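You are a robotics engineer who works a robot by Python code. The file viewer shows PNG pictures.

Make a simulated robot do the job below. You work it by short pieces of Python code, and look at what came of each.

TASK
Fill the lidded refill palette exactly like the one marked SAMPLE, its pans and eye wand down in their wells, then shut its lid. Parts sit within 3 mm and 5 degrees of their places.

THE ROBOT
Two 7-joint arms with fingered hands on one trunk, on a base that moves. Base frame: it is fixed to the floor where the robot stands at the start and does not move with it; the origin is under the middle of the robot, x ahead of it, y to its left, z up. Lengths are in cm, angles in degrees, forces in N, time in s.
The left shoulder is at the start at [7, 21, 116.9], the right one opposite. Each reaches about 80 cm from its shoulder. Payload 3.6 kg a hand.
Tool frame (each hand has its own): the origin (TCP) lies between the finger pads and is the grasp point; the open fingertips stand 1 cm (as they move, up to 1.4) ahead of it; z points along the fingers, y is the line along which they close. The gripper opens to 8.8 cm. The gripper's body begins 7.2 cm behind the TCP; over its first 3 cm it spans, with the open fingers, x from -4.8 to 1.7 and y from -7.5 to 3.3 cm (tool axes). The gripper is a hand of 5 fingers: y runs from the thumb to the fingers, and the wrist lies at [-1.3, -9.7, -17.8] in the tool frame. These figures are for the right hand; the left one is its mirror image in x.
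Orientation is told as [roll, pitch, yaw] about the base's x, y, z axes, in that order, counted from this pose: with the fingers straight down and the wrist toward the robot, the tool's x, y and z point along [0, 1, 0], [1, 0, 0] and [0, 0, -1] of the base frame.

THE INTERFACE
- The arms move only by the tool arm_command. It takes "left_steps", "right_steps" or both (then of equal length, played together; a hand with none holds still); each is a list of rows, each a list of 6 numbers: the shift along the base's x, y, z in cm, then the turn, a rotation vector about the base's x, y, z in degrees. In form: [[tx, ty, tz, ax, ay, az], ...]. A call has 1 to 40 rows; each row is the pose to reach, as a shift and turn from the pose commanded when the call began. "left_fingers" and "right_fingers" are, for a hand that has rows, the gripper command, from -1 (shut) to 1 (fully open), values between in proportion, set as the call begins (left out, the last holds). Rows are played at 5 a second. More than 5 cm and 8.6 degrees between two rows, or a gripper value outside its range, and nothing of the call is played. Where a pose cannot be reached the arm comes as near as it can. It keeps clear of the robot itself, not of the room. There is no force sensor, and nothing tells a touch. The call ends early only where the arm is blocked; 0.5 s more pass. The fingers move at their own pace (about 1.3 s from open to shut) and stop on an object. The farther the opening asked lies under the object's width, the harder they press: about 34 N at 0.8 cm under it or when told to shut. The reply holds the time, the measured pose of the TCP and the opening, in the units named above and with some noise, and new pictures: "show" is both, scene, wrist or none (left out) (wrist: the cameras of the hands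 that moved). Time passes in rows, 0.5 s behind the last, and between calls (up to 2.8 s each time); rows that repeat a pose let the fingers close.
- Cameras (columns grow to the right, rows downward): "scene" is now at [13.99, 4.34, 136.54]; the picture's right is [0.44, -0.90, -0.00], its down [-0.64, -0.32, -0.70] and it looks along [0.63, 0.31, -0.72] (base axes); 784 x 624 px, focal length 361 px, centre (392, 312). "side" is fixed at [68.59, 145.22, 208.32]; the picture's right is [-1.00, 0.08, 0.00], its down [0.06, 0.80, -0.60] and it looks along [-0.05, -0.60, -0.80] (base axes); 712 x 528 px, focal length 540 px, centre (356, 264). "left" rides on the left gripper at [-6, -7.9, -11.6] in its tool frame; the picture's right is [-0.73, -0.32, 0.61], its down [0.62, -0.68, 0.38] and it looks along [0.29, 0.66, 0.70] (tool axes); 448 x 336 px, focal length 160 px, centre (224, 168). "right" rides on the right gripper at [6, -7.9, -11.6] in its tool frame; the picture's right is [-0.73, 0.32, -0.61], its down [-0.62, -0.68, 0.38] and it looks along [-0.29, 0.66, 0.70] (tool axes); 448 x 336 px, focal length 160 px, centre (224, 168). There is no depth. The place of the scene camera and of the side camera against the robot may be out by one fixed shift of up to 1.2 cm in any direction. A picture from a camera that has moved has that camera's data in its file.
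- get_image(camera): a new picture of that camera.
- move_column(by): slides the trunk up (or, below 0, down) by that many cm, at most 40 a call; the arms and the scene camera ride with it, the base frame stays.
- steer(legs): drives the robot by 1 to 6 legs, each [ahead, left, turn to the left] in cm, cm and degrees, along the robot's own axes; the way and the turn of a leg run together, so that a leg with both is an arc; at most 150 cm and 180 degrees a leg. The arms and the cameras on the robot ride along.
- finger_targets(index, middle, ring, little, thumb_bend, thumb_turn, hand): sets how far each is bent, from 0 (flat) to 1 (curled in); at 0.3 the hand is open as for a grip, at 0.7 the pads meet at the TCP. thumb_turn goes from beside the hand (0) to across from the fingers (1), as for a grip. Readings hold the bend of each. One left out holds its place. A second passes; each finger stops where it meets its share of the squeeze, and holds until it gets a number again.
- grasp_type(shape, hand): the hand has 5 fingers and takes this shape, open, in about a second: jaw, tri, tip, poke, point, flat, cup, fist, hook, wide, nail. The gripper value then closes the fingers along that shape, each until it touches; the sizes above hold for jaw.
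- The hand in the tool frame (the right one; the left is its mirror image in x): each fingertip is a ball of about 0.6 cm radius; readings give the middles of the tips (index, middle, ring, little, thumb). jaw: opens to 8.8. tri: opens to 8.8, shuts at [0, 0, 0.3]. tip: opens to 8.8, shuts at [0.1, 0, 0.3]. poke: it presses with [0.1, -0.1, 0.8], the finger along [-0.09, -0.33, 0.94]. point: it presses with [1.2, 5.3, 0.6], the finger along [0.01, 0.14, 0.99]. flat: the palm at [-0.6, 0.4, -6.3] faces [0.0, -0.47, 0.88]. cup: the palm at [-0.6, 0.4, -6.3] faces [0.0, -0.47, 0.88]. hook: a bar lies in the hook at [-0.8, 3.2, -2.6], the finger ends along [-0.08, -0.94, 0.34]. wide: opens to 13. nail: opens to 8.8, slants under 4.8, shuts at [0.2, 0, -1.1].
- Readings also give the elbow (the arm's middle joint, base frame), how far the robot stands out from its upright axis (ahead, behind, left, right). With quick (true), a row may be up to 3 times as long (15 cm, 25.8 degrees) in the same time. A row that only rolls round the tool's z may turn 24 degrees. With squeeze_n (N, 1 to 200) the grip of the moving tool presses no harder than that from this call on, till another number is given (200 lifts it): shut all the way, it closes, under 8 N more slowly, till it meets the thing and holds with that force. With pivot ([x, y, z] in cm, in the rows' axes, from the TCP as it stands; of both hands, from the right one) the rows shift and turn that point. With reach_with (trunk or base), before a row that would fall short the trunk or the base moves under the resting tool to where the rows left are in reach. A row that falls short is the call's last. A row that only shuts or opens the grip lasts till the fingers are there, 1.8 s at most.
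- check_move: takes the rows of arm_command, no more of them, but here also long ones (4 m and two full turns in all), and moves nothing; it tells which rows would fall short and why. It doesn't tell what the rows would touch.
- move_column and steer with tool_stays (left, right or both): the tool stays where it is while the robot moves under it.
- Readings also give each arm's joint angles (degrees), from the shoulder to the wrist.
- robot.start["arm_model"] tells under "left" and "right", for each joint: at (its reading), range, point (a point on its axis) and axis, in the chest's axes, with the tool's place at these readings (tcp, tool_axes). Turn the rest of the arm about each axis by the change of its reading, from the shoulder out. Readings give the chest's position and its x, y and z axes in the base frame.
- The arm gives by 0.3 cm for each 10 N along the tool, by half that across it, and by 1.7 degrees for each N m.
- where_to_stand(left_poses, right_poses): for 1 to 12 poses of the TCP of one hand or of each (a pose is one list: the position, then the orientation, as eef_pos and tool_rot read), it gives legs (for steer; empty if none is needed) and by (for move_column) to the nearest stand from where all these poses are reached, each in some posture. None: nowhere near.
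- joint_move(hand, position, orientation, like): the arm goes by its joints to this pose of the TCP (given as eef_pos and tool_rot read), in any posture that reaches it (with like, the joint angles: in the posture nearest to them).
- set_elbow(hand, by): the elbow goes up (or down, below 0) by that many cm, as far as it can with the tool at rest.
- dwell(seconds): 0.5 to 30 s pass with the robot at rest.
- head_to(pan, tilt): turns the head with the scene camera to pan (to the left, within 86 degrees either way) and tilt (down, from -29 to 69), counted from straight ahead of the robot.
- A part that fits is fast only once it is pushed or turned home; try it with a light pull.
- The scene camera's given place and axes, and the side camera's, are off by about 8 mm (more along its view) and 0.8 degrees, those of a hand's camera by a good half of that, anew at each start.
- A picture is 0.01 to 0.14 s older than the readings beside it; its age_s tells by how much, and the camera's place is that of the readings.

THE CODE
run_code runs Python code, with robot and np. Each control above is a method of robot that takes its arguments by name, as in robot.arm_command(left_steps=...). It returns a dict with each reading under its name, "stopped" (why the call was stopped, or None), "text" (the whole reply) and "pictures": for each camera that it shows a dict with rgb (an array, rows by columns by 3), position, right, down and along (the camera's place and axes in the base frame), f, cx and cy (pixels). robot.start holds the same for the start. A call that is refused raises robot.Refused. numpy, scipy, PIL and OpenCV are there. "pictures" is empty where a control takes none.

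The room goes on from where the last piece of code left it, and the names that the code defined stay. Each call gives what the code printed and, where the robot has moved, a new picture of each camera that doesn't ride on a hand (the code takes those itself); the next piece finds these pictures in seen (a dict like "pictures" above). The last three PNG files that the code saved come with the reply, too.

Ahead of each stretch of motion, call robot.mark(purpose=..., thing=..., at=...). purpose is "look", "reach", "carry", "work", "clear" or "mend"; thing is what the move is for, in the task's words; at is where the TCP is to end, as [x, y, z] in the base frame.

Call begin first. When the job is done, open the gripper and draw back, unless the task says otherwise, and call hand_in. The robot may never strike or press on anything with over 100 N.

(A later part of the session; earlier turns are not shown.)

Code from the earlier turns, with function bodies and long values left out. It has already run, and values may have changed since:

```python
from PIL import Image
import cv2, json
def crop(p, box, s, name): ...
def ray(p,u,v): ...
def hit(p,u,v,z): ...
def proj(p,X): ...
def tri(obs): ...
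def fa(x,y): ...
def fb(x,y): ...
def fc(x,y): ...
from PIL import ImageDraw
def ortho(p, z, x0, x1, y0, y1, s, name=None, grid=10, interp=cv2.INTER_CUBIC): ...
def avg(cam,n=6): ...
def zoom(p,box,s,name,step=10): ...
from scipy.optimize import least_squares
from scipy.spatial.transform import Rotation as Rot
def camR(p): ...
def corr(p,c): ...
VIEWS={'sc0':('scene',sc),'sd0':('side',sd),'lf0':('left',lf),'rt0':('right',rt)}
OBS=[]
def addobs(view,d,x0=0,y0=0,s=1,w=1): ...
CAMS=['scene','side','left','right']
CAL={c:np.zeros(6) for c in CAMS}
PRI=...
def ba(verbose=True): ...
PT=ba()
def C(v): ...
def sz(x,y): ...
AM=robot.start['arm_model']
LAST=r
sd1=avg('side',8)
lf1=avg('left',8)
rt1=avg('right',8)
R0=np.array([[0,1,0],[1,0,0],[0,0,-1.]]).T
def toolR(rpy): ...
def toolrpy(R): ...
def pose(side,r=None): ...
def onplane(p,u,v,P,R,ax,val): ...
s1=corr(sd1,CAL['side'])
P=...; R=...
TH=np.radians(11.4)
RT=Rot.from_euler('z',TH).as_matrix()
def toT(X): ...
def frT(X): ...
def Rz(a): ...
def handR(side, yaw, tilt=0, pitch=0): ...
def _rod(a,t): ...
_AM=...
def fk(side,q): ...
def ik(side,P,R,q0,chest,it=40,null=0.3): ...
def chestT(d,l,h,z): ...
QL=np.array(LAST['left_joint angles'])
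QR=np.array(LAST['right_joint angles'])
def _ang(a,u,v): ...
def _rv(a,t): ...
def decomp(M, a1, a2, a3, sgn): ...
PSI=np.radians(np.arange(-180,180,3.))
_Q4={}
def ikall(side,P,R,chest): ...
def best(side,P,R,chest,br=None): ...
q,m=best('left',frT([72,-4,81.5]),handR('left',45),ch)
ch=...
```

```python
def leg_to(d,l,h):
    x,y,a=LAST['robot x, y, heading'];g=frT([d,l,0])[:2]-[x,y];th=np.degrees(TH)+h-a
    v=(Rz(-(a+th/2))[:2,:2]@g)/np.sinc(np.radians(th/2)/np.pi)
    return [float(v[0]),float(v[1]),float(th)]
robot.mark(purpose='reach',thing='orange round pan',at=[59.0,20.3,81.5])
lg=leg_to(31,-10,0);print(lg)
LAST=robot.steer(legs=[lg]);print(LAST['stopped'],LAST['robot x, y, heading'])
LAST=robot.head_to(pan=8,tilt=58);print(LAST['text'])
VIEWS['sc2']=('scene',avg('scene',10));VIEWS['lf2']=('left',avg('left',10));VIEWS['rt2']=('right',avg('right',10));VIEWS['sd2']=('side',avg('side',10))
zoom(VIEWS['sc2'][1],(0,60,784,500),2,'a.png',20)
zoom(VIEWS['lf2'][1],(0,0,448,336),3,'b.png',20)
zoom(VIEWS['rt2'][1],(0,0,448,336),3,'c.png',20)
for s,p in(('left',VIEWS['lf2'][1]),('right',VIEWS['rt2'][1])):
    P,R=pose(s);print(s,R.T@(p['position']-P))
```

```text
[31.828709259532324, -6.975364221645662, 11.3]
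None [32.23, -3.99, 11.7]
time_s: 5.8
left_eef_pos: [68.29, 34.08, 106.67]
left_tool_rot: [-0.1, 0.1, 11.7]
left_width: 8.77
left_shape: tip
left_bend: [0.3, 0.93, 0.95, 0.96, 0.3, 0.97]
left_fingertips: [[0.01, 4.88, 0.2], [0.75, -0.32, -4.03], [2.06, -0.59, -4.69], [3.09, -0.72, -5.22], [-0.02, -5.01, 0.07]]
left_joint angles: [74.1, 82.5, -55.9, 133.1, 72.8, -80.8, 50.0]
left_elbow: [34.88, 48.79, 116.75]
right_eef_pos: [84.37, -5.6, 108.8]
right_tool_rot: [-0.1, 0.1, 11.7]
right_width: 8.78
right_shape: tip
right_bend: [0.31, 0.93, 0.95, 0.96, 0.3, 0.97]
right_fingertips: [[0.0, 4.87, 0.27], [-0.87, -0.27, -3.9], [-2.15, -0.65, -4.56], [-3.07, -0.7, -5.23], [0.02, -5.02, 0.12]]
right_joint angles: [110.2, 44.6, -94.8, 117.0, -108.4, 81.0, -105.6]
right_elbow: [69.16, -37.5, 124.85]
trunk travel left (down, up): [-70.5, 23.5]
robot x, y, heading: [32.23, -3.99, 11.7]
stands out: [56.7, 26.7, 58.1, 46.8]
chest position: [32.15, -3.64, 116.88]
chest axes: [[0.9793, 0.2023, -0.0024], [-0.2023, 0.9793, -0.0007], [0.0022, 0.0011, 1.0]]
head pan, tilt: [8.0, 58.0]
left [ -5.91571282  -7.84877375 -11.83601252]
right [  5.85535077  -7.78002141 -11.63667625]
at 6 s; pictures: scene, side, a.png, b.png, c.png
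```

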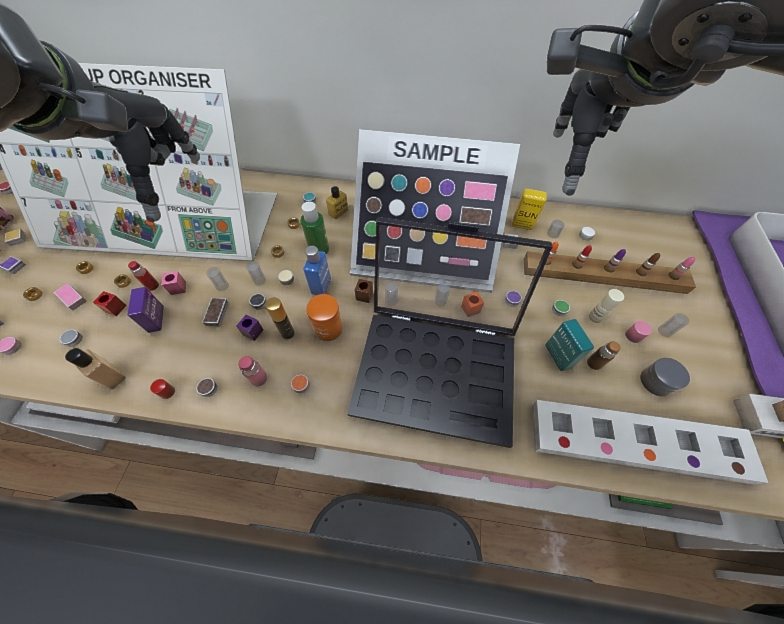

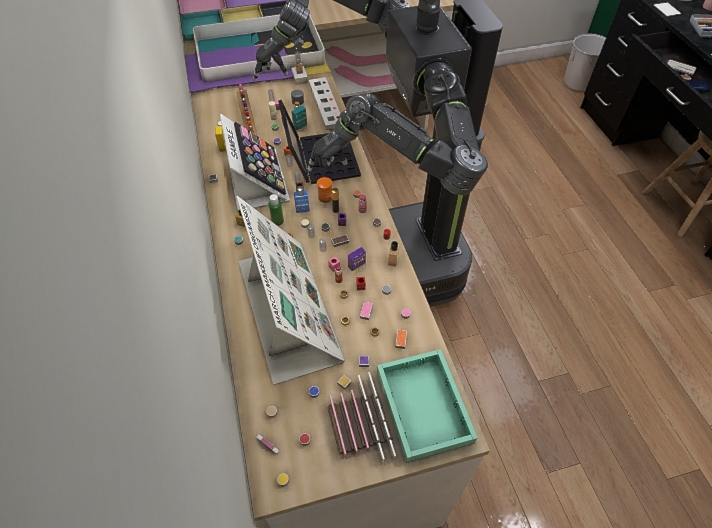

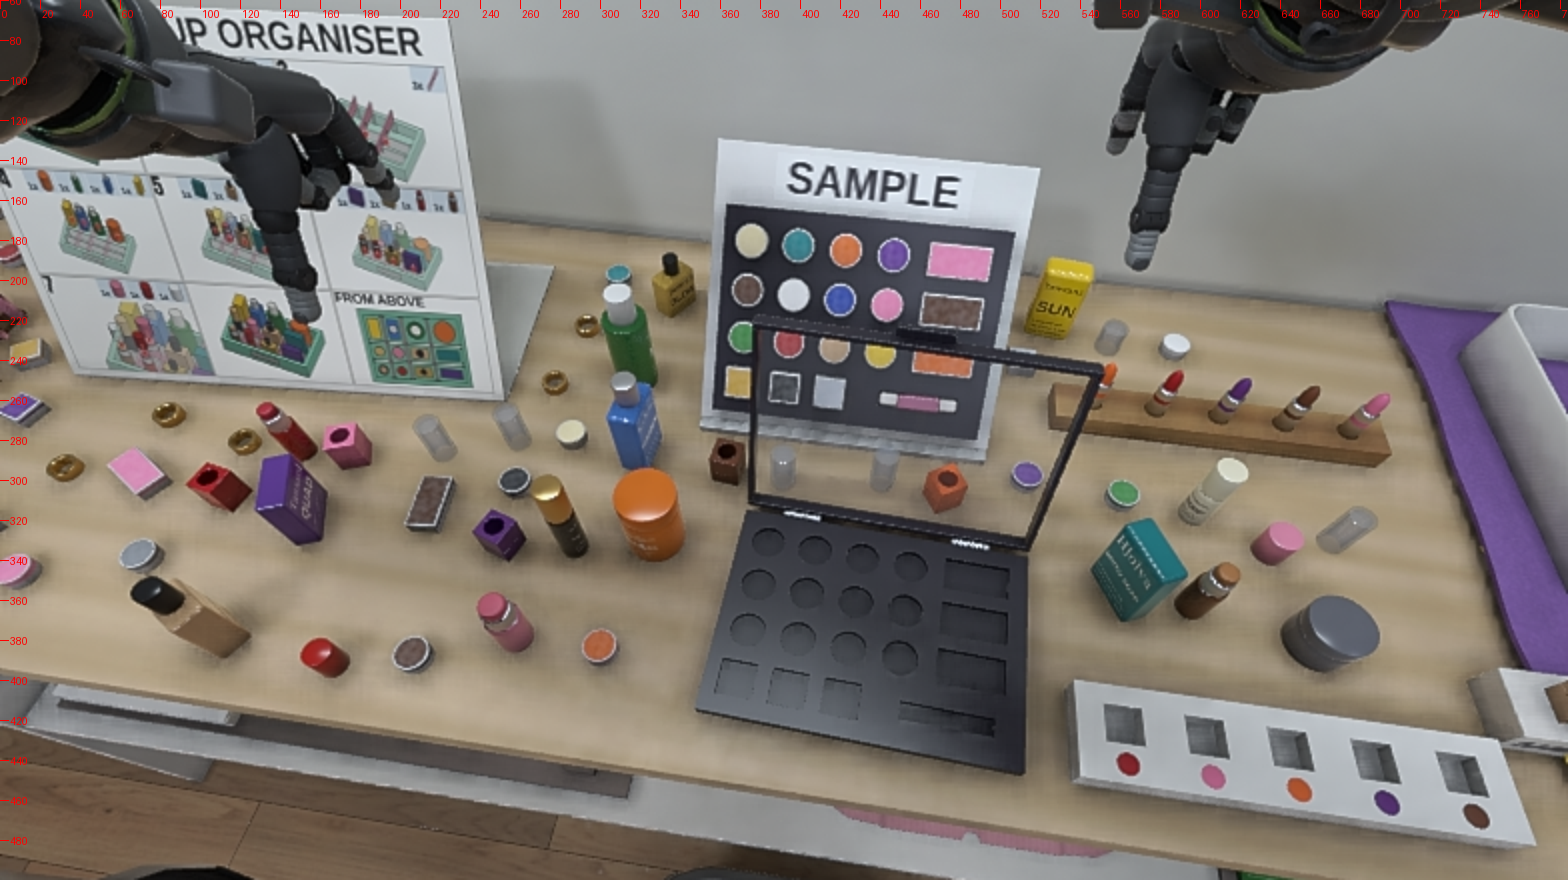

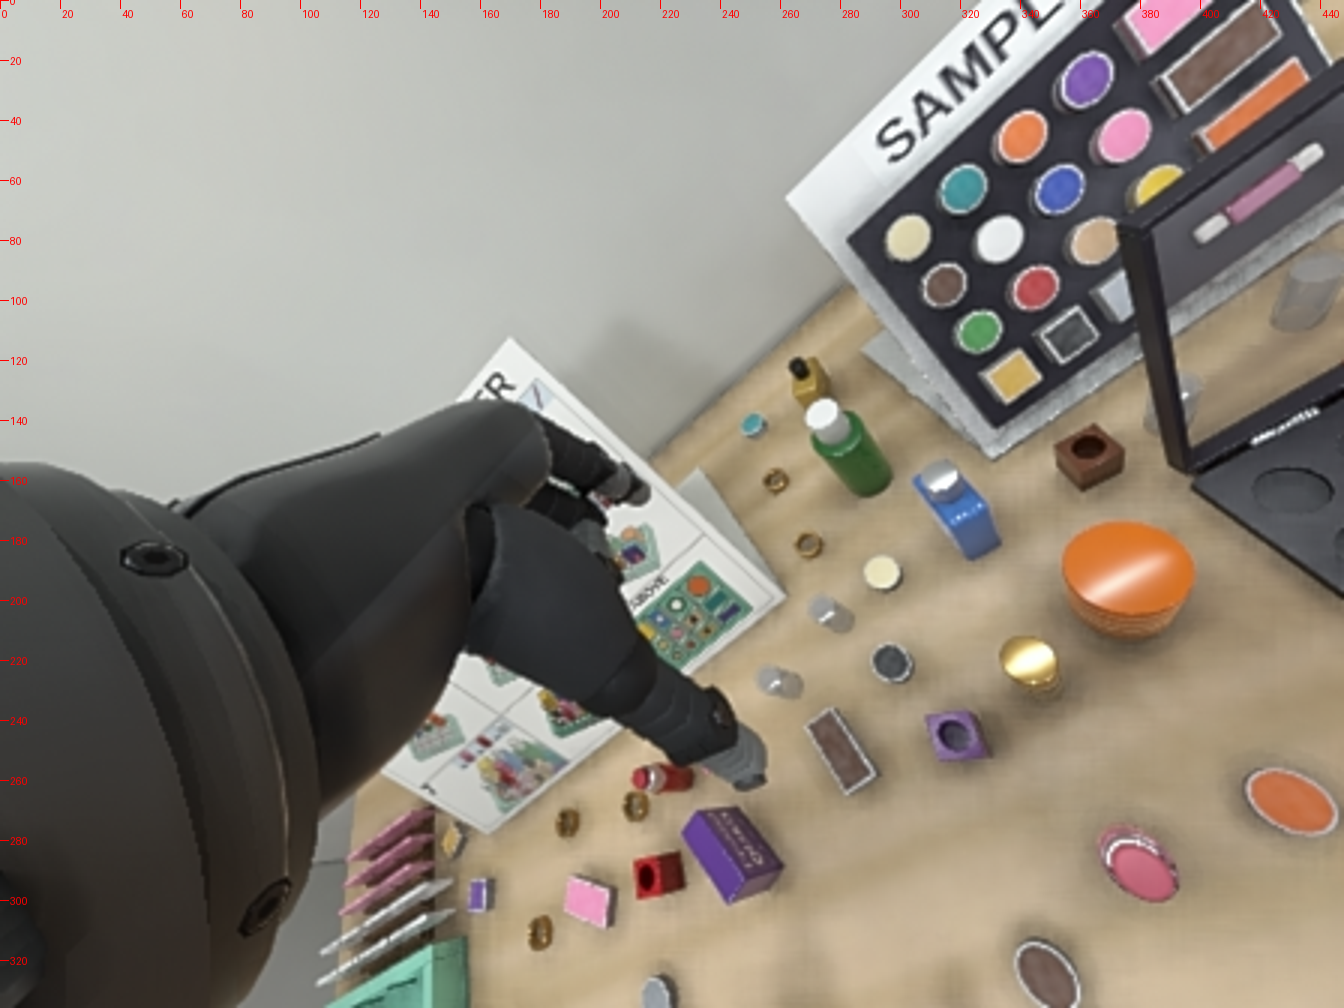

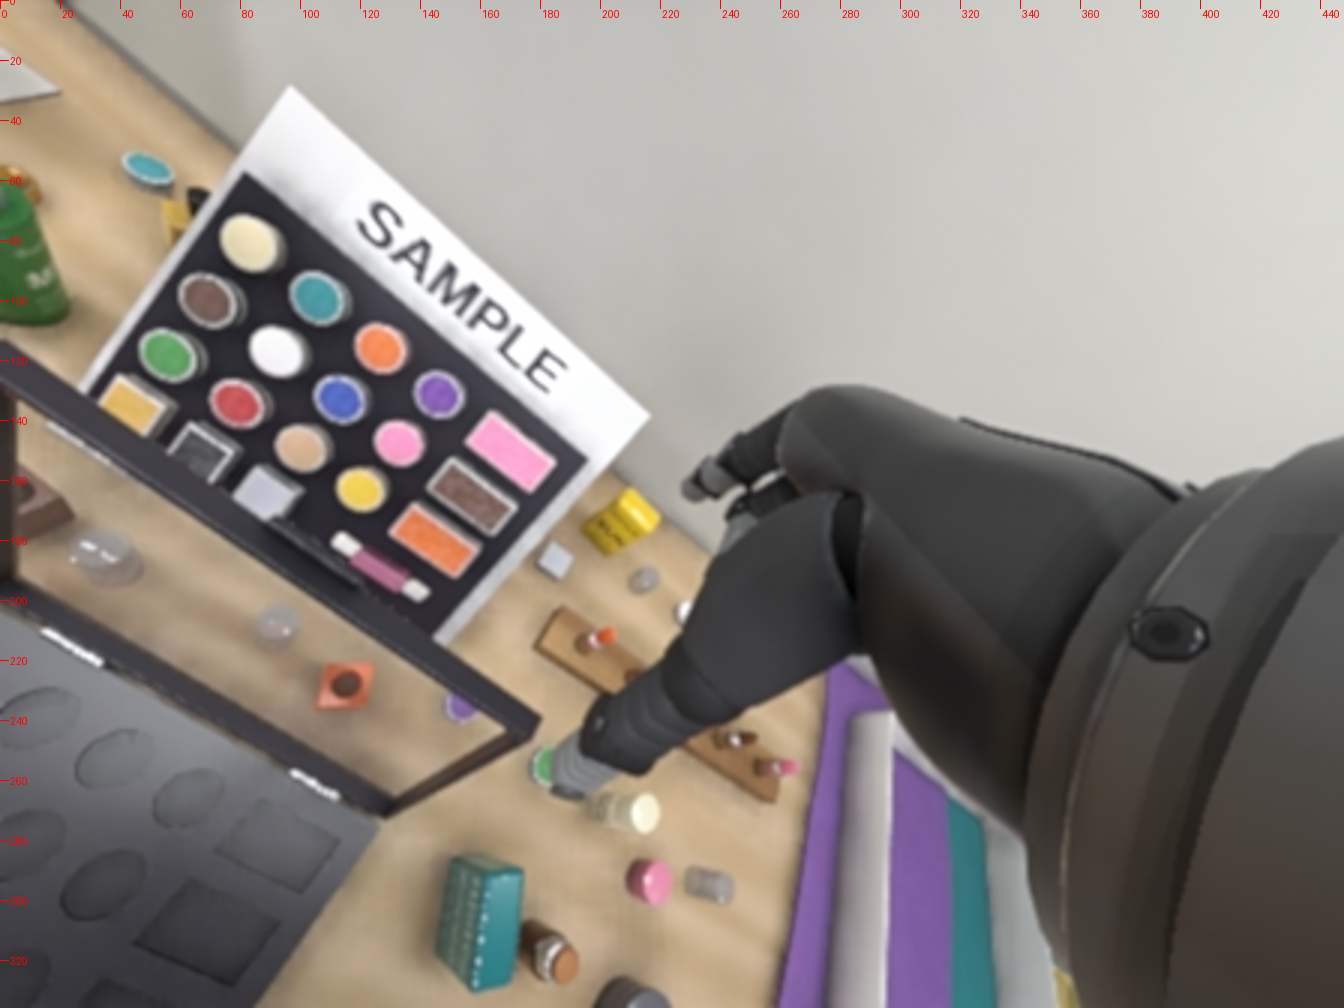

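```python
from scipy.ndimage import map_coordinates
def samp(p,X,order=1):
    uv=proj(p,X)-0.5; sh=uv.shape[:-1]; uv=uv.reshape(-1,2)
    im=p['rgb'].astype(np.float32)
    out=np.stack([map_coordinates(im[...,c],[uv[:,1],uv[:,0]],order=order,mode='constant',cval=np.nan) for c in range(3)],-1)
    return out.reshape(*sh,3)
def outline(size,n=48):
    if np.isscalar(size):
        a=np.arange(n)*2*np.pi/n;N=np.c_[np.cos(a),np.sin(a)];return N*size,N
    a,b=size;Q=[];N=[]
    for sg in(1,-1):
        for t in np.linspace(-b+.3,b-.3,max(5,int(b*9))):Q.append((sg*a,t));N.append((sg,0))
        for t in np.linspace(-a+.3,a-.3,max(5,int(a*9))):Q.append((t,sg*b));N.append((0,sg))
    return np.array(Q,float),np.array(N,float)
def fitface(p,X,size,B=None,th=0,rng=0.55,iters=3,fixs=None,col=None,mask=None):
    # fits the coloured face of a pan; B = plane axes (3x3 columns); returns centre, angle, growth, share of inliers, rms
    B=RT if B is None else B;X=np.array(X,float);g=0 if fixs is None else fixs
    Q,N=outline(size);rnd=np.isscalar(size)
    for it in range(iters):
        A=(B@Rz(th))[:,:2];ts=np.arange(-rng,rng+.01,0.02)
        if col is None or it>0:
            c=np.nanmedian(samp(p,X+(Q*np.array([.15,.3,.5])[:,None,None]).reshape(-1,2)@A.T),0) if col is None else np.array(col,float)
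        else: c=np.array(col,float)
        pts=X+((Q+g*N)[:,None,:]+N[:,None,:]*ts[None,:,None])@A.T
        D=np.linalg.norm(samp(p,pts)-c,axis=-1);e=np.full(len(Q),np.nan)
        for i in range(len(Q)):
            d=D[i]
            if np.isnan(d).any() or d[:3].mean()>45: continue
            if mask is not None and mask(pts[i,len(ts)//2]): continue
            b=d[:3].mean();k0=np.argmax(d>b+30)
            if k0==0: continue
            pk=d[k0:k0+12].max();thr=(b+pk)/2;k=np.argmax(d>thr)
            if k>0: e[i]=ts[k-1]+0.02*(thr-d[k-1])/(d[k]-d[k-1])
        ok=~np.isnan(e)
        if ok.sum()<8: return None
        J=np.c_[N,(Q[:,0]*N[:,1]-Q[:,1]*N[:,0])*(not rnd),np.ones(len(Q))*(fixs is None)][ok]
        s=least_squares(lambda x:np.r_[J@x-e[ok],x*1e-3],np.zeros(4),loss='cauchy',f_scale=0.04).x
        res=J@s-e[ok];X=X+A@s[:2];th+=np.degrees(s[2]);g+=s[3]
    inl=np.abs(res)<.1
    return dict(X=X,th=th,g=g,inl=inl.sum()/len(Q),rms=float(np.sqrt(np.mean(res[inl]**2))),col=c.round(),pts=X+(Q+g*N)@(B@Rz(th))[:,:2].T)
def snapcol(p,X,col,B=None,r=1.6):
    B=RT if B is None else B;g=np.arange(-r-1,r+1.01,.1);G=np.stack(np.meshgrid(g,g,indexing='ij'),-1);I=samp(p,X+G@B[:,:2].T)
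    D=np.nan_to_num(np.linalg.norm(I-col,axis=-1),nan=200).clip(0,90).astype(np.float32)
    k=cv2.getStructuringElement(cv2.MORPH_ELLIPSE,(21,21)).astype(np.float32);D=cv2.filter2D(D,-1,k)[10:-10,10:-10]
    i=np.unravel_index(D.argmin(),D.shape);return X+G[10:-10,10:-10][i]@B[:,:2].T
# sample plane
S=np.array([PT[k] for k in PT if k.startswith('s_')]);ex=PT['s_cream']-PT['s_gold'];ex/=np.linalg.norm(ex);ey=PT['s_cream']-PT['s_purple'];ey-=ex*(ex@ey);ey/=np.linalg.norm(ey);BS=np.c_[ex,ey,np.cross(ex,ey)]
for k,(a,b) in dict(s_white=('s_brown','s_teal'),s_blue=('s_brown','s_orange'),s_pink=('s_brown','s_purple'),s_red=('s_green','s_teal'),s_charsq=('s_gold','s_teal'),s_rbrown=('s_brown','s_rpink')).items(): PT[k]=PT[a]+PT[b]-PT['s_cream']
SQ=(1.15,1.15);RC=(1.15,2.35)
SIZE={k:1.17 for k in 'orange brown cream teal purple green white pink grey char_r blue red tan yellow'.split()}
SIZE.update(gold=SQ,silver=SQ,charsq=SQ,sqpurple=SQ,rpink=RC,rbrown=RC,rorange=RC)
ANG=dict(gold=35,silver=0,charsq=-10,sqpurple=-10,rpink=-27,rbrown=-87,rorange=-20)
def measure(view,names,show=None,minin=.6):
    p=C(view);out={}
    for n in names:
        s_=n.startswith('s_');b=n[2:] if s_ else n
        if not all(0<=a<=m for a,m in zip(proj(p,PT[n]),p['rgb'].shape[1::-1])): continue
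        f=fitface(p,PT[n],SIZE[b],BS if s_ else None,0 if s_ else ANG.get(n,0),rng=.6,iters=4)
        if f and f['inl']>=minin and abs(f['g'])<.25: out[n]=f
    if show:
        s=2 if p['rgb'].shape[1]>500 else 3;im=zoom(p,(0,0,*p['rgb'].shape[1::-1]),s,None,0);D=ImageDraw.Draw(im)
        for n,f in out.items():
            for u,v in proj(p,f['pts'])*s: D.point((u,v),fill=(255,0,0))
        im.save(show)
    return out
ALLP=[k for k in PT if (k[2:] if k.startswith('s_') else k) in SIZE]
MEAS={}
for v,fn in(('sc2','a.png'),('lf2','b.png'),('rt2','c.png')):
    MEAS[v]=measure(v,ALLP,fn);print(v,'; '.join(f"{n} g{f['g']:.2f} in{f['inl']:.2f} d{np.linalg.norm(f['X']-PT[n]):.2f}"+(f" th{f['th']:.0f}" if not np.isscalar(SIZE[n.replace('s_','')]) else '') for n,f in MEAS[v].items()))
```

```text
sc2 brown g-0.03 in1.00 d0.10; char_r g-0.04 in1.00 d0.16; cream g0.10 in1.00 d0.12; gold g-0.00 in0.95 d0.22 th37; green g-0.05 in1.00 d0.27; grey g-0.02 in0.94 d0.21; orange g-0.06 in1.00 d0.17; pink g0.15 in0.60 d0.09; purple g-0.03 in1.00 d0.29; rbrown g-0.04 in1.00 d0.16 th-85; rpink g0.12 in0.95 d0.17 th-29; s_brown g-0.05 in1.00 d0.09; s_cream g0.16 in1.00 d0.14; s_gold g-0.16 in0.78 d0.08 th2; s_green g-0.08 in0.73 d0.09; s_orange g-0.07 in1.00 d0.08; s_purple g-0.04 in1.00 d0.12; s_rpink g0.06 in0.82 d0.17 th-0; s_silver g0.16 in0.95 d0.04 th-0; s_tan g0.01 in0.65 d0.27; s_teal g-0.06 in0.98 d0.09; s_yellow g-0.23 in0.60 d0.27; sqpurple g-0.07 in0.82 d0.14 th-16; teal g-0.10 in0.96 d0.30; white g0.08 in1.00 d0.29; s_white g0.13 in1.00 d0.09; s_blue g-0.05 in1.00 d0.03; s_pink g0.14 in0.79 d0.09; s_red g-0.07 in0.81 d0.06; s_charsq g-0.05 in1.00 d0.07 th-1; s_rbrown g-0.05 in1.00 d0.02 th0
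lf2 brown g-0.03 in0.71 d0.29; char_r g-0.07 in1.00 d0.23; cream g0.08 in1.00 d0.27; gold g0.20 in0.80 d0.40 th37; orange g-0.04 in0.81 d0.18; rbrown g-0.09 in1.00 d0.27 th-85; rpink g0.11 in0.84 d0.27 th-29; s_brown g-0.07 in1.00 d0.25; s_cream g0.15 in1.00 d0.29; s_gold g-0.14 in0.90 d0.32 th-1; s_green g-0.10 in0.98 d0.32; s_orange g-0.08 in1.00 d0.28; s_purple g-0.04 in0.96 d0.34; s_tan g0.00 in0.75 d0.47; s_teal g-0.07 in0.98 d0.27; sqpurple g-0.10 in0.65 d0.38 th-17; s_white g0.13 in1.00 d0.18; s_blue g-0.06 in1.00 d0.23; s_pink g0.14 in0.79 d0.31; s_red g-0.09 in1.00 d0.25; s_charsq g-0.09 in1.00 d0.25 th-0; s_rbrown g-0.07 in0.92 d0.24 th-0
rt2 s_brown g-0.10 in1.00 d0.18; s_cream g0.15 in1.00 d0.19; s_green g-0.11 in1.00 d0.30; s_orange g-0.14 in1.00 d0.20; s_purple g-0.12 in0.96 d0.23; s_rorange g-0.19 in0.98 d0.22 th-0; s_rpink g0.17 in0.74 d0.22 th-0; s_silver g0.15 in0.95 d0.25 th-1; s_tan g0.21 in1.00 d0.26; s_teal g-0.12 in1.00 d0.17; s_yellow g-0.20 in1.00 d0.31; silver g0.04 in1.00 d0.42 th1; teal g-0.20 in0.88 d0.23; s_white g0.10 in1.00 d0.06; s_blue g-0.13 in1.00 d0.13; s_pink g0.14 in0.98 d0.15; s_red g-0.14 in1.00 d0.19; s_charsq g-0.11 in0.78 d0.21 th-1; s_rbrown g-0.16 in0.97 d0.19 th-0
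at 6 s; pictures: a.png, b.png, c.png
```

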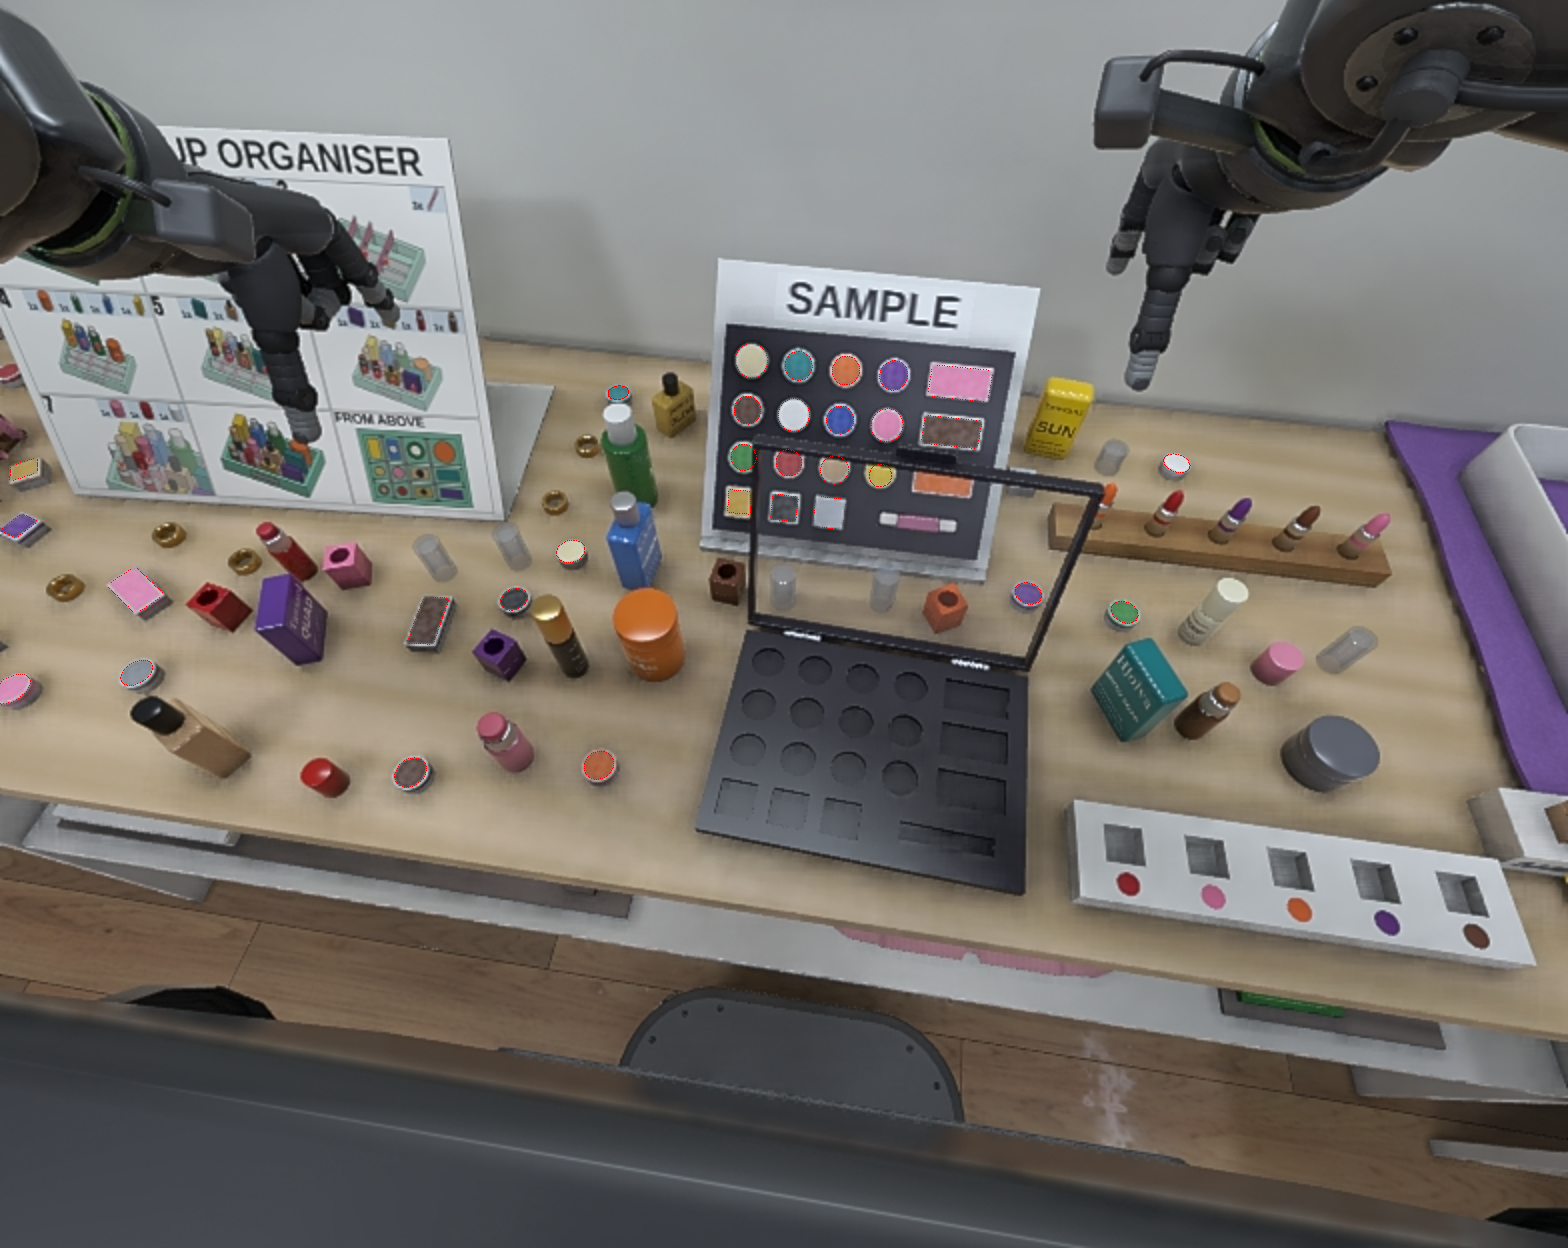

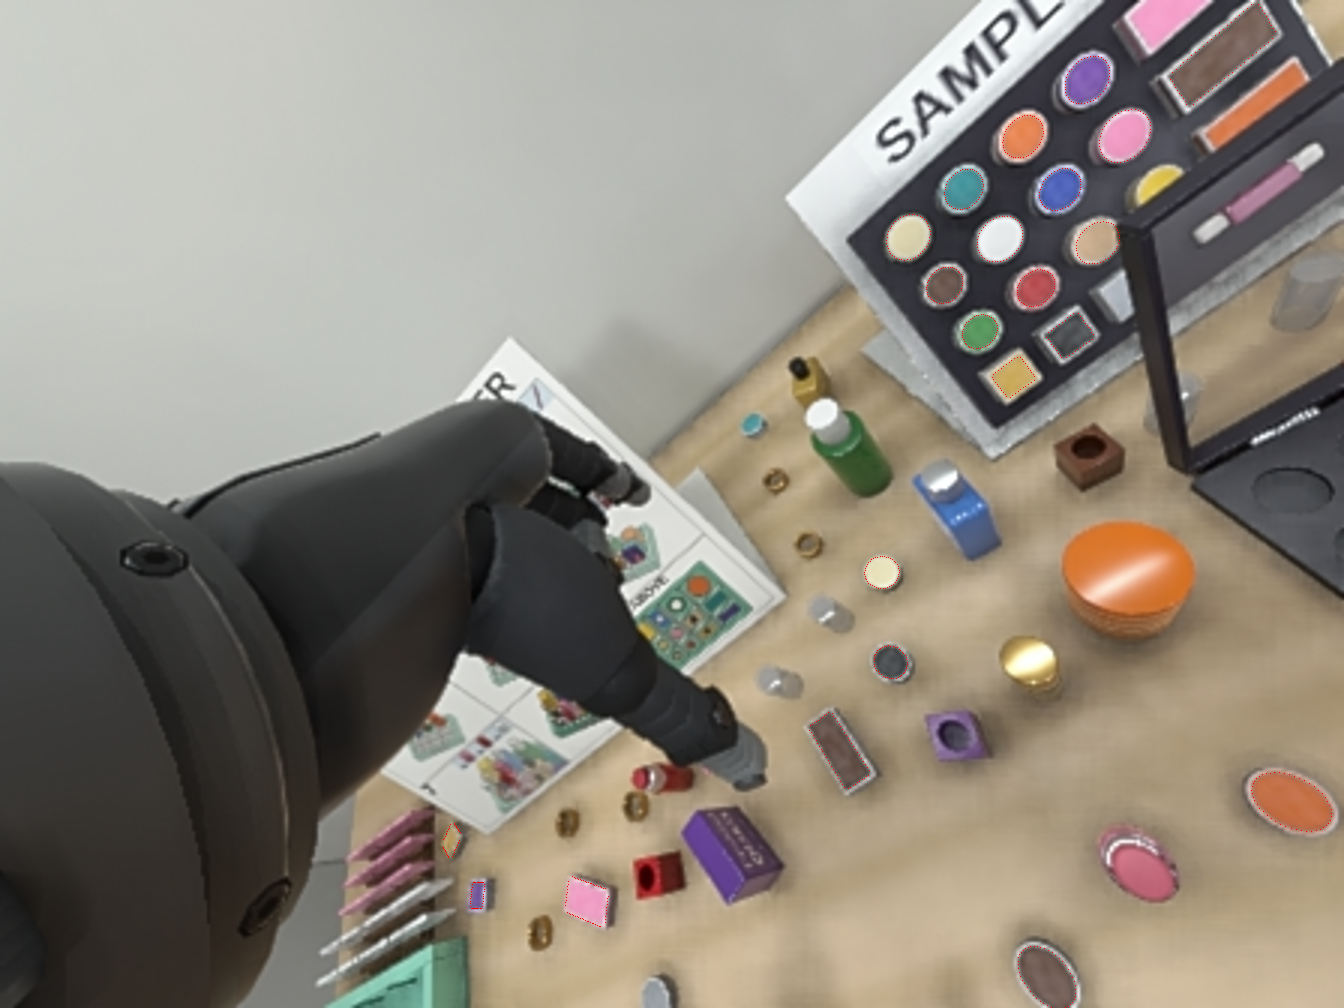

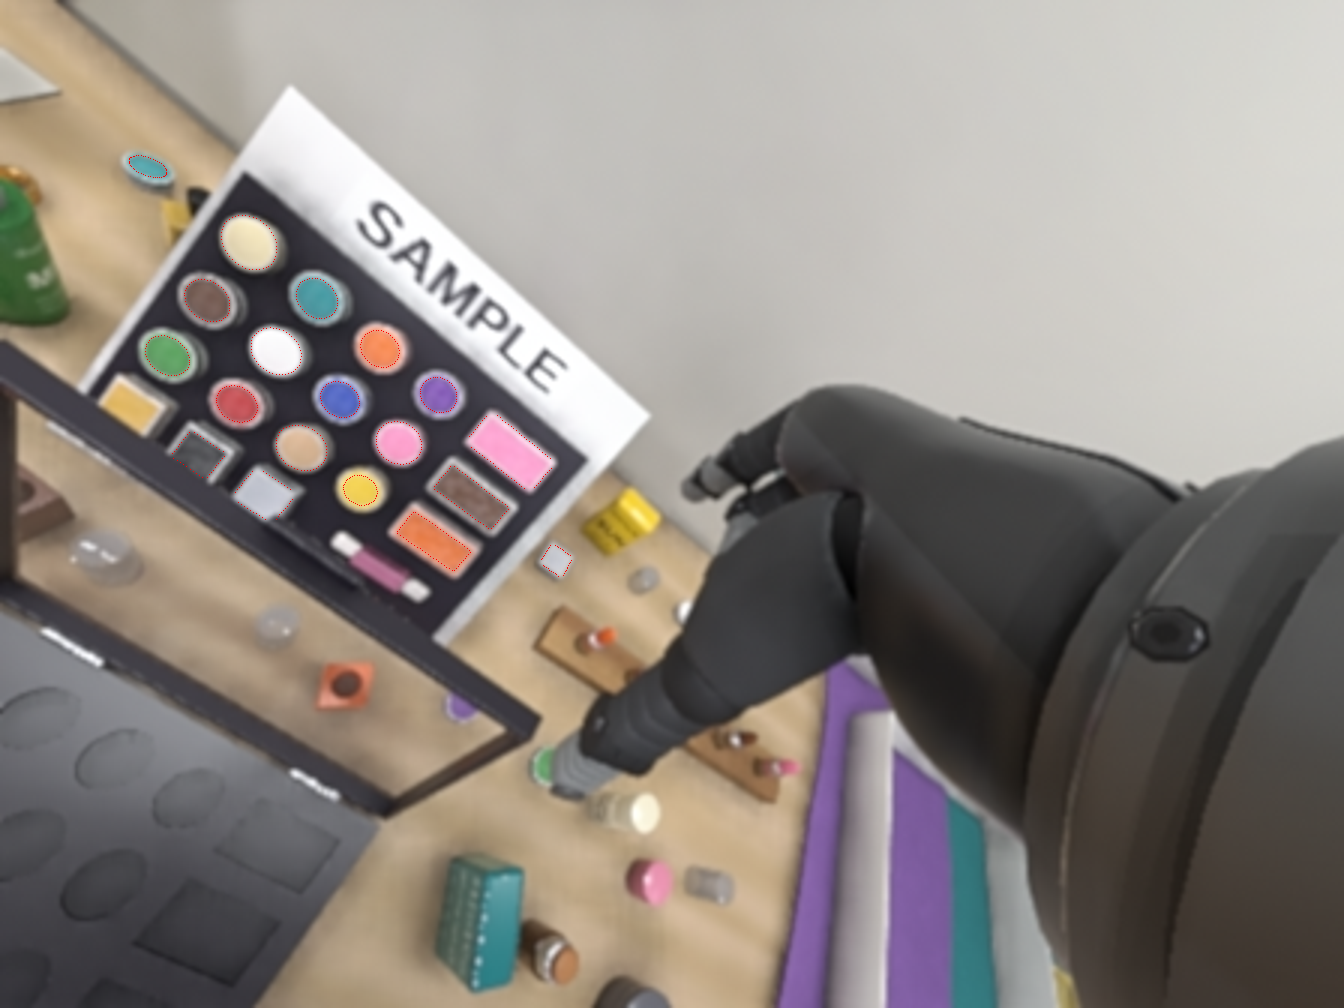

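```python
SHIFT=np.zeros(3)
def corr2(cam,p,c,sh):
    q=corr(p,c)
    if cam=='scene': q['position']=q['position']+sh
    return q
def C(v): return corr2(VIEWS[v][0],VIEWS[v][1],CAL[VIEWS[v][0]],SHIFT)
def Cc(cam,p): return corr2(cam,p,CAL[cam],SHIFT)
def addmeas(view,M,w=1.5):
    global OBS
    OBS=[o for o in OBS if not(o[0]==view and o[1] in M)];p=C(view)
    for n,f in M.items():
        u,v=proj(p,f['X']);OBS.append((view,n,u,v,w*(1 if f['inl']>.9 else .5)*(1 if abs(f['g']+.07)<.1 or n.startswith('s_') else .6)))
for v in('sc2','lf2','rt2'): addmeas(v,MEAS[v])
for v in('sc0','lf0','rt0','sd0'):
    M=measure(v,ALLP,None,.85);addmeas(v,M);print(v,len(M))
FIX=[]  # (view, X, u, v, w) known points
LOOSE=list(SIZE); ZT=81.25
from scipy.sparse import lil_matrix
def ba(show=0.6):
    global SHIFT,ZT
    names=sorted({o[1] for o in OBS if sum(q[1]==o[1] for q in OBS)>1 or o[1] in LOOSE})
    X0=[PT[n] if n in PT else tri([(C(o[0]),o[2],o[3]) for o in OBS if o[1]==n])[0] for n in names]
    ix={n:i for i,n in enumerate(names)};li=[ix[n] for n in LOOSE if n in ix]
    byv={v:[o for o in OBS if o[0]==v and o[1] in ix] for v in VIEWS};byv={v:o for v,o in byv.items() if o}
    pre={v:([ix[o[1]] for o in os_],np.array([o[2:4] for o in os_]),np.array([o[4] for o in os_])[:,None]) for v,os_ in byv.items()}
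    def f(x):
        Cx={c:x[6*i:6*i+6] for i,c in enumerate(CAMS)};X=x[28:].reshape(-1,3);r=[]
        for v,(I,U,W) in pre.items():
            r.append(((proj(corr2(*VIEWS[v],Cx[VIEWS[v][0]],x[24:27]),X[I])-U)*W/0.3).ravel())
        for v,Xk,u_,v_,w in FIX: r.append((proj(corr2(*VIEWS[v],Cx[VIEWS[v][0]],x[24:27]),Xk)-[u_,v_])*w/.3)
        r.append((X[li,2]-x[27])/.02);r.append(x[24:27]/.6)
        for c in CAMS: r.append(Cx[c]/np.array(PRI[c]))
        return np.concatenate(r)
    s=least_squares(f,np.concatenate([CAL[c] for c in CAMS]+[SHIFT,[ZT]]+X0),loss='soft_l1')
    sd_=np.sqrt(np.diag(np.linalg.inv(s.jac.T@s.jac)))
    for i,c in enumerate(CAMS): CAL[c]=s.x[6*i:6*i+6]; print(c,CAL[c].round(2),sd_[6*i:6*i+6].round(2))
    SHIFT=s.x[24:27];ZT=s.x[27];print('shift',SHIFT.round(2),'pan top',round(ZT,2),round(sd_[27],2))
    for n,i in ix.items(): PT[n]=s.x[28+3*i:31+3*i]
    for v,os_ in byv.items():
        e=np.array([proj(C(v),PT[o[1]])-o[2:4] for o in os_]);n=np.linalg.norm(e,axis=1)
        print(v,len(e),'med',np.median(n).round(2),[(o[1],round(float(a),1)) for o,a in zip(os_,n) if a>show])
    if FIX: print('fix',[(v,(proj(C(v),Xk)-[u_,v_]).round(1).tolist()) for v,Xk,u_,v_,w in FIX])
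ba()
RD={'2':LAST}
def tiptile(p,X,s=12,h=16,r=.6):
    u,v=proj(p,X);b=(int(u)-h,int(v)-h,int(u)+h,int(v)+h);im=zoom(p,b,s,None,5)
    o=np.array(p['position']);d=X-o;d/=np.linalg.norm(d);a=np.cross(d,[0,0,1.]);a/=np.linalg.norm(a);c=np.cross(d,a);D=ImageDraw.Draw(im)
    for t in np.arange(0,6.28,.15):
        x,y=(proj(p,X+r*(np.cos(t)*a+np.sin(t)*c))-b[:2])*s;D.ellipse([x-1,y-1,x+1,y+1],fill=(255,0,0))
    return im
def sheet(ims,nc,name):
    w=max(i.width for i in ims);h=max(i.height for i in ims);I=Image.new('RGB',(w*nc,h*((len(ims)+nc-1)//nc)))
    for k,i in enumerate(ims): I.paste(i,(k%nc*w,k//nc*h))
    I.save(name)
ims=[]
for s,v in(('left','lf2'),('right','rt2')):
    P,R=pose(s)
    for vv in (v,'sc2'):
        for i in(0,4): ims.append(tiptile(C(vv),P+R@np.array(LAST[s+'_fingertips'][i])))
sheet(ims,4,'a.png')
```

```text
sc0 19
lf0 14
rt0 8
sd0 8
scene [ 0.01  0.74  1.74  0.03  0.39 -0.13] [0.51 0.34 0.29 0.09 0.05 0.08]
side [-0.01  0.18  0.94  0.6  -0.18 -0.51] [0.39 0.36 0.35 0.11 0.15 0.1 ]
left [ 0.35  0.02 -0.32 -0.21 -0.   -0.4 ] [0.22 0.19 0.24 0.06 0.07 0.08]
right [ 0.09 -0.01  0.05 -0.21  0.18  0.17] [0.23 0.21 0.27 0.08 0.12 0.1 ]
shift [-0.12  0.38  0.32] pan top 81.25 0.28
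sc0 39 med 0.12 [('pBL', 0.8), ('pBR', 0.7), ('green', 1.0), ('mTR', 0.6)]
sd0 40 med 0.26 [('s_purple', 0.6), ('s_silver', 0.9), ('pBR', 1.0)]
lf0 32 med 0.21 [('s_purple', 0.6), ('pFL', 1.0), ('pBR', 1.1), ('teal', 0.9), ('grey', 0.9)]
rt0 22 med 0.32 [('s_teal', 0.7), ('pFR', 0.9), ('pBR', 1.0), ('purple', 0.7), ('lTR', 1.0)]
sc2 31 med 0.14 [('s_rpink', 0.7), ('s_tan', 1.4), ('s_yellow', 1.1)]
lf2 22 med 0.07 [('s_tan', 1.0)]
rt2 19 med 0.07 [('silver', 0.8), ('teal', 1.4)]
at 6 s; pictures: a.png
```

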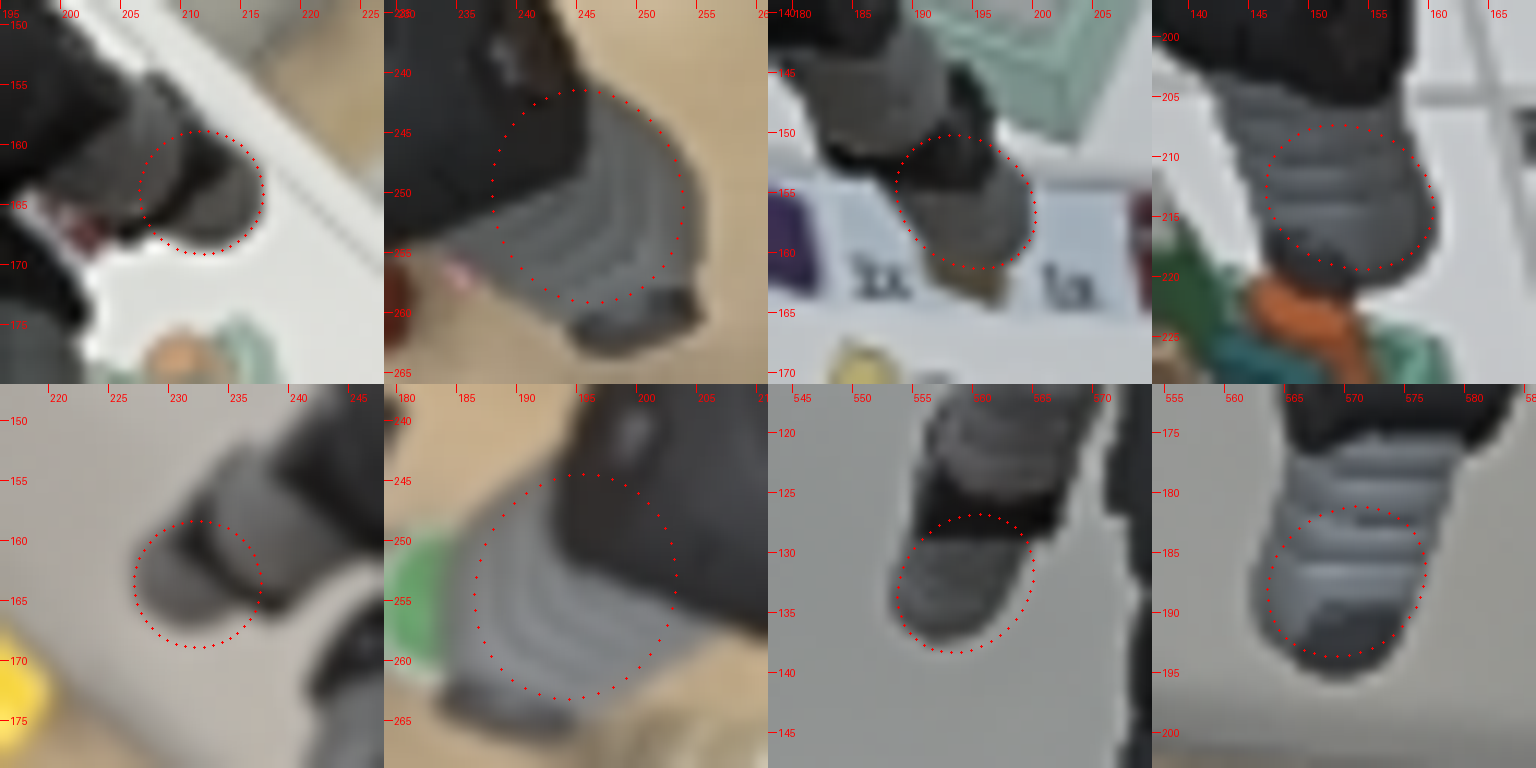

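```python
def fz(x,y): return 380+x/4,160+y/4
def fs(x,y): return 190+x/6,80+y/6
def fs5(x,y): return 210+x/5,200+y/5
L_={'pinkbottle':((492,724),fb(991,522),1.3),'redcap':((318,771),fb(717,575),1.1),'foundation':((146,707),fb(524,448),2.2),'mascara':((547,608),fb(1075,376),1.1),'jar':((646,613),fb(1204,405),2.4),'purpleblock':((494,648),fb(964,448),1.8),'bluebottle':((623,501),fb(1174,256),2.2),'greenbottle':((617,414),fb(1156,152),1.9),'yelbottle':((670,378),fb(1204,134),2.0),'cap1':((428,545),fb(857,312),1.0),'cap2':((506,534),fb(970,308),1.0),'pinkblock':((342,554),fb(727,324),1.8),'redblock':((206,599),fb(545,355),1.8),'purplebox':((275,597),fb(658,345),2.6),'brownblock':((728,569),fz(344,465),1.8),'cap3':((783,575),fz(432,472),1.0),'cap4':((885,572),fz(590,490),1.0),'orangeblock':((945,597),fz(697,524),1.8),'sun':((1070,386),fz(872,252),2.3),'cap5':((1115,447),fz(945,360),1),'lip1':((1110,490),fz(952,385),.9),'lip2':((1178,497),fz(1062,402),.9),'lip3':((1245,505),fz(1178,417),.9),'tealbox':((1153,672),fz(1053,607),3.2),'tube':((1233,591),fz(1166,527),1.3),'brownbottle':((1227,693),fz(1174,657),1.2),'pinkcap':((1284,656),fz(1258,643),1.4)}
CYL={}
for n,(a,b,r_) in L_.items():
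    X,e=tri([(C('sc2'),a[0]/2,a[1]/2),(C('sc0'),*b)]);CYL[n]=(*toT(X),r_);print(n,toT(X).round(1),round(e[0],2))
X,e=tri([(C('sc2'),266/2,529/2),(C('sd0'),*fs5(642,340))]);CYL['redlip']=(*toT(X),1);print('redlip',toT(X).round(1),e)
def orthoT(p,z,d0,d1,l0,l1,s,grid=2,gain=1,off=0,B=None,O=None):
    B=RT if B is None else B;O=np.zeros(3) if O is None else O
    ds=d1-(np.arange(int((d1-d0)*s))+.5)/s;ls=l1-(np.arange(int((l1-l0)*s))+.5)/s
    X=np.stack(np.broadcast_arrays(ds[:,None],ls[None,:],z),-1)@B.T+O
    uv=proj(p,X).astype(np.float32)-.5
    im=cv2.remap(p['rgb'],uv[...,0],uv[...,1],cv2.INTER_CUBIC)
    I=Image.fromarray(((im.astype(float)-off)*gain).clip(0,255).astype(np.uint8));D=ImageDraw.Draw(I)
    if grid:
        for x in np.arange(np.ceil(d0/grid)*grid,d1,grid):
            D.line([(0,(d1-x)*s),(8,(d1-x)*s)],fill=(255,0,0));D.text((10,(d1-x)*s-5),f'{x:g}',fill=(255,0,0))
        for y in np.arange(np.ceil(l0/grid)*grid,l1,grid):
            D.line([((l1-y)*s,0),((l1-y)*s,8)],fill=(255,0,0));D.text(((l1-y)*s+2,8),f'{y:g}',fill=(255,0,0))
    return I
orthoT(C('sc2'),80.9,55,78,-27,3,45,gain=2.8,off=15).save('a.png')
O=PT['s_cream'];print({k:((PT[k]-O)@BS).round(2).tolist() for k in PT if k.startswith('s_')})
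orthoT(C('rt2'),0,-16,5,-24,5,45,B=BS,O=O).save('b.png')
```

```text
pinkbottle [61.9 14.7 85.9] 0.02
redcap [57.8 27.4 82.9] 0.12
foundation [58.8 37.1 88.3] 0.04
mascara [70.3 12.6 88.7] 0.01
jar [72.3  6.1 86.5] 0.09
purpleblock [69.2 18.1 83.5] 0.07
bluebottle [80.3  9.4 89.7] 0.03
greenbottle [88.9 12.1 90.6] 0.05
yelbottle [99.2 10.5 86.2] 0.06
cap1 [77.6 26.8 84.4] 0.17
cap2 [79.8 20.7 84.3] 0.14
pinkblock [76.5 34.6 82.9] 0.03
redblock [69.9 42.6 84. ] 0.11
purplebox [69.8 35.3 86.2] 0.21
brownblock [80.   1.3 82.7] 0.01
cap3 [79.4 -3.5 83.7] 0.09
cap4 [ 82.  -12.2  82.2] 0.04
orangeblock [ 79.3 -17.3  83.3] 0.15
sun [101.1 -27.1  88.3] 0.03
cap5 [100.8 -33.7  82. ] 0.07
lip1 [ 89.3 -29.9  87.6] 0.01
lip2 [ 89.6 -35.6  87.3] 0.01
lip3 [ 89.1 -40.9  87.8] 0.09
tealbox [ 71.8 -31.2  87.9] 0.06
tube [ 80.9 -38.9  86.7] 0.01
brownbottle [ 72.  -37.3  86. ] 0.05
pinkcap [ 78.2 -44.5  82.6] 0.02
redlip [76.  39.4 86. ] [0.034764388182032015, 0.03476438818201474]
{'s_brown': [-3.93, 0.0, 0.03], 's_cream': [0.0, 0.0, 0.0], 's_gold': [-11.69, 0.07, 0.07], 's_green': [-7.81, 0.01, 0.02], 's_orange': [-0.06, -7.78, 0.04], 's_purple': [-0.07, -11.69, 0.0], 's_rorange': [-7.88, -16.94, 0.09], 's_rpink': [-0.07, -16.98, 0.02], 's_silver': [-11.71, -7.77, 0.01], 's_tan': [-7.81, -7.77, 0.05], 's_teal': [-0.06, -3.89, 0.04], 's_yellow': [-7.91, -11.67, 0.02], 's_white': [-3.92, -3.88, 0.06], 's_blue': [-3.95, -7.78, 0.03], 's_pink': [-3.97, -11.67, 0.0], 's_red': [-7.84, -3.88, 0.03], 's_charsq': [-11.74, -3.85, 0.03], 's_rbrown': [-3.99, -16.96, 0.01]}
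at 6 s; pictures: a.png, b.png
```

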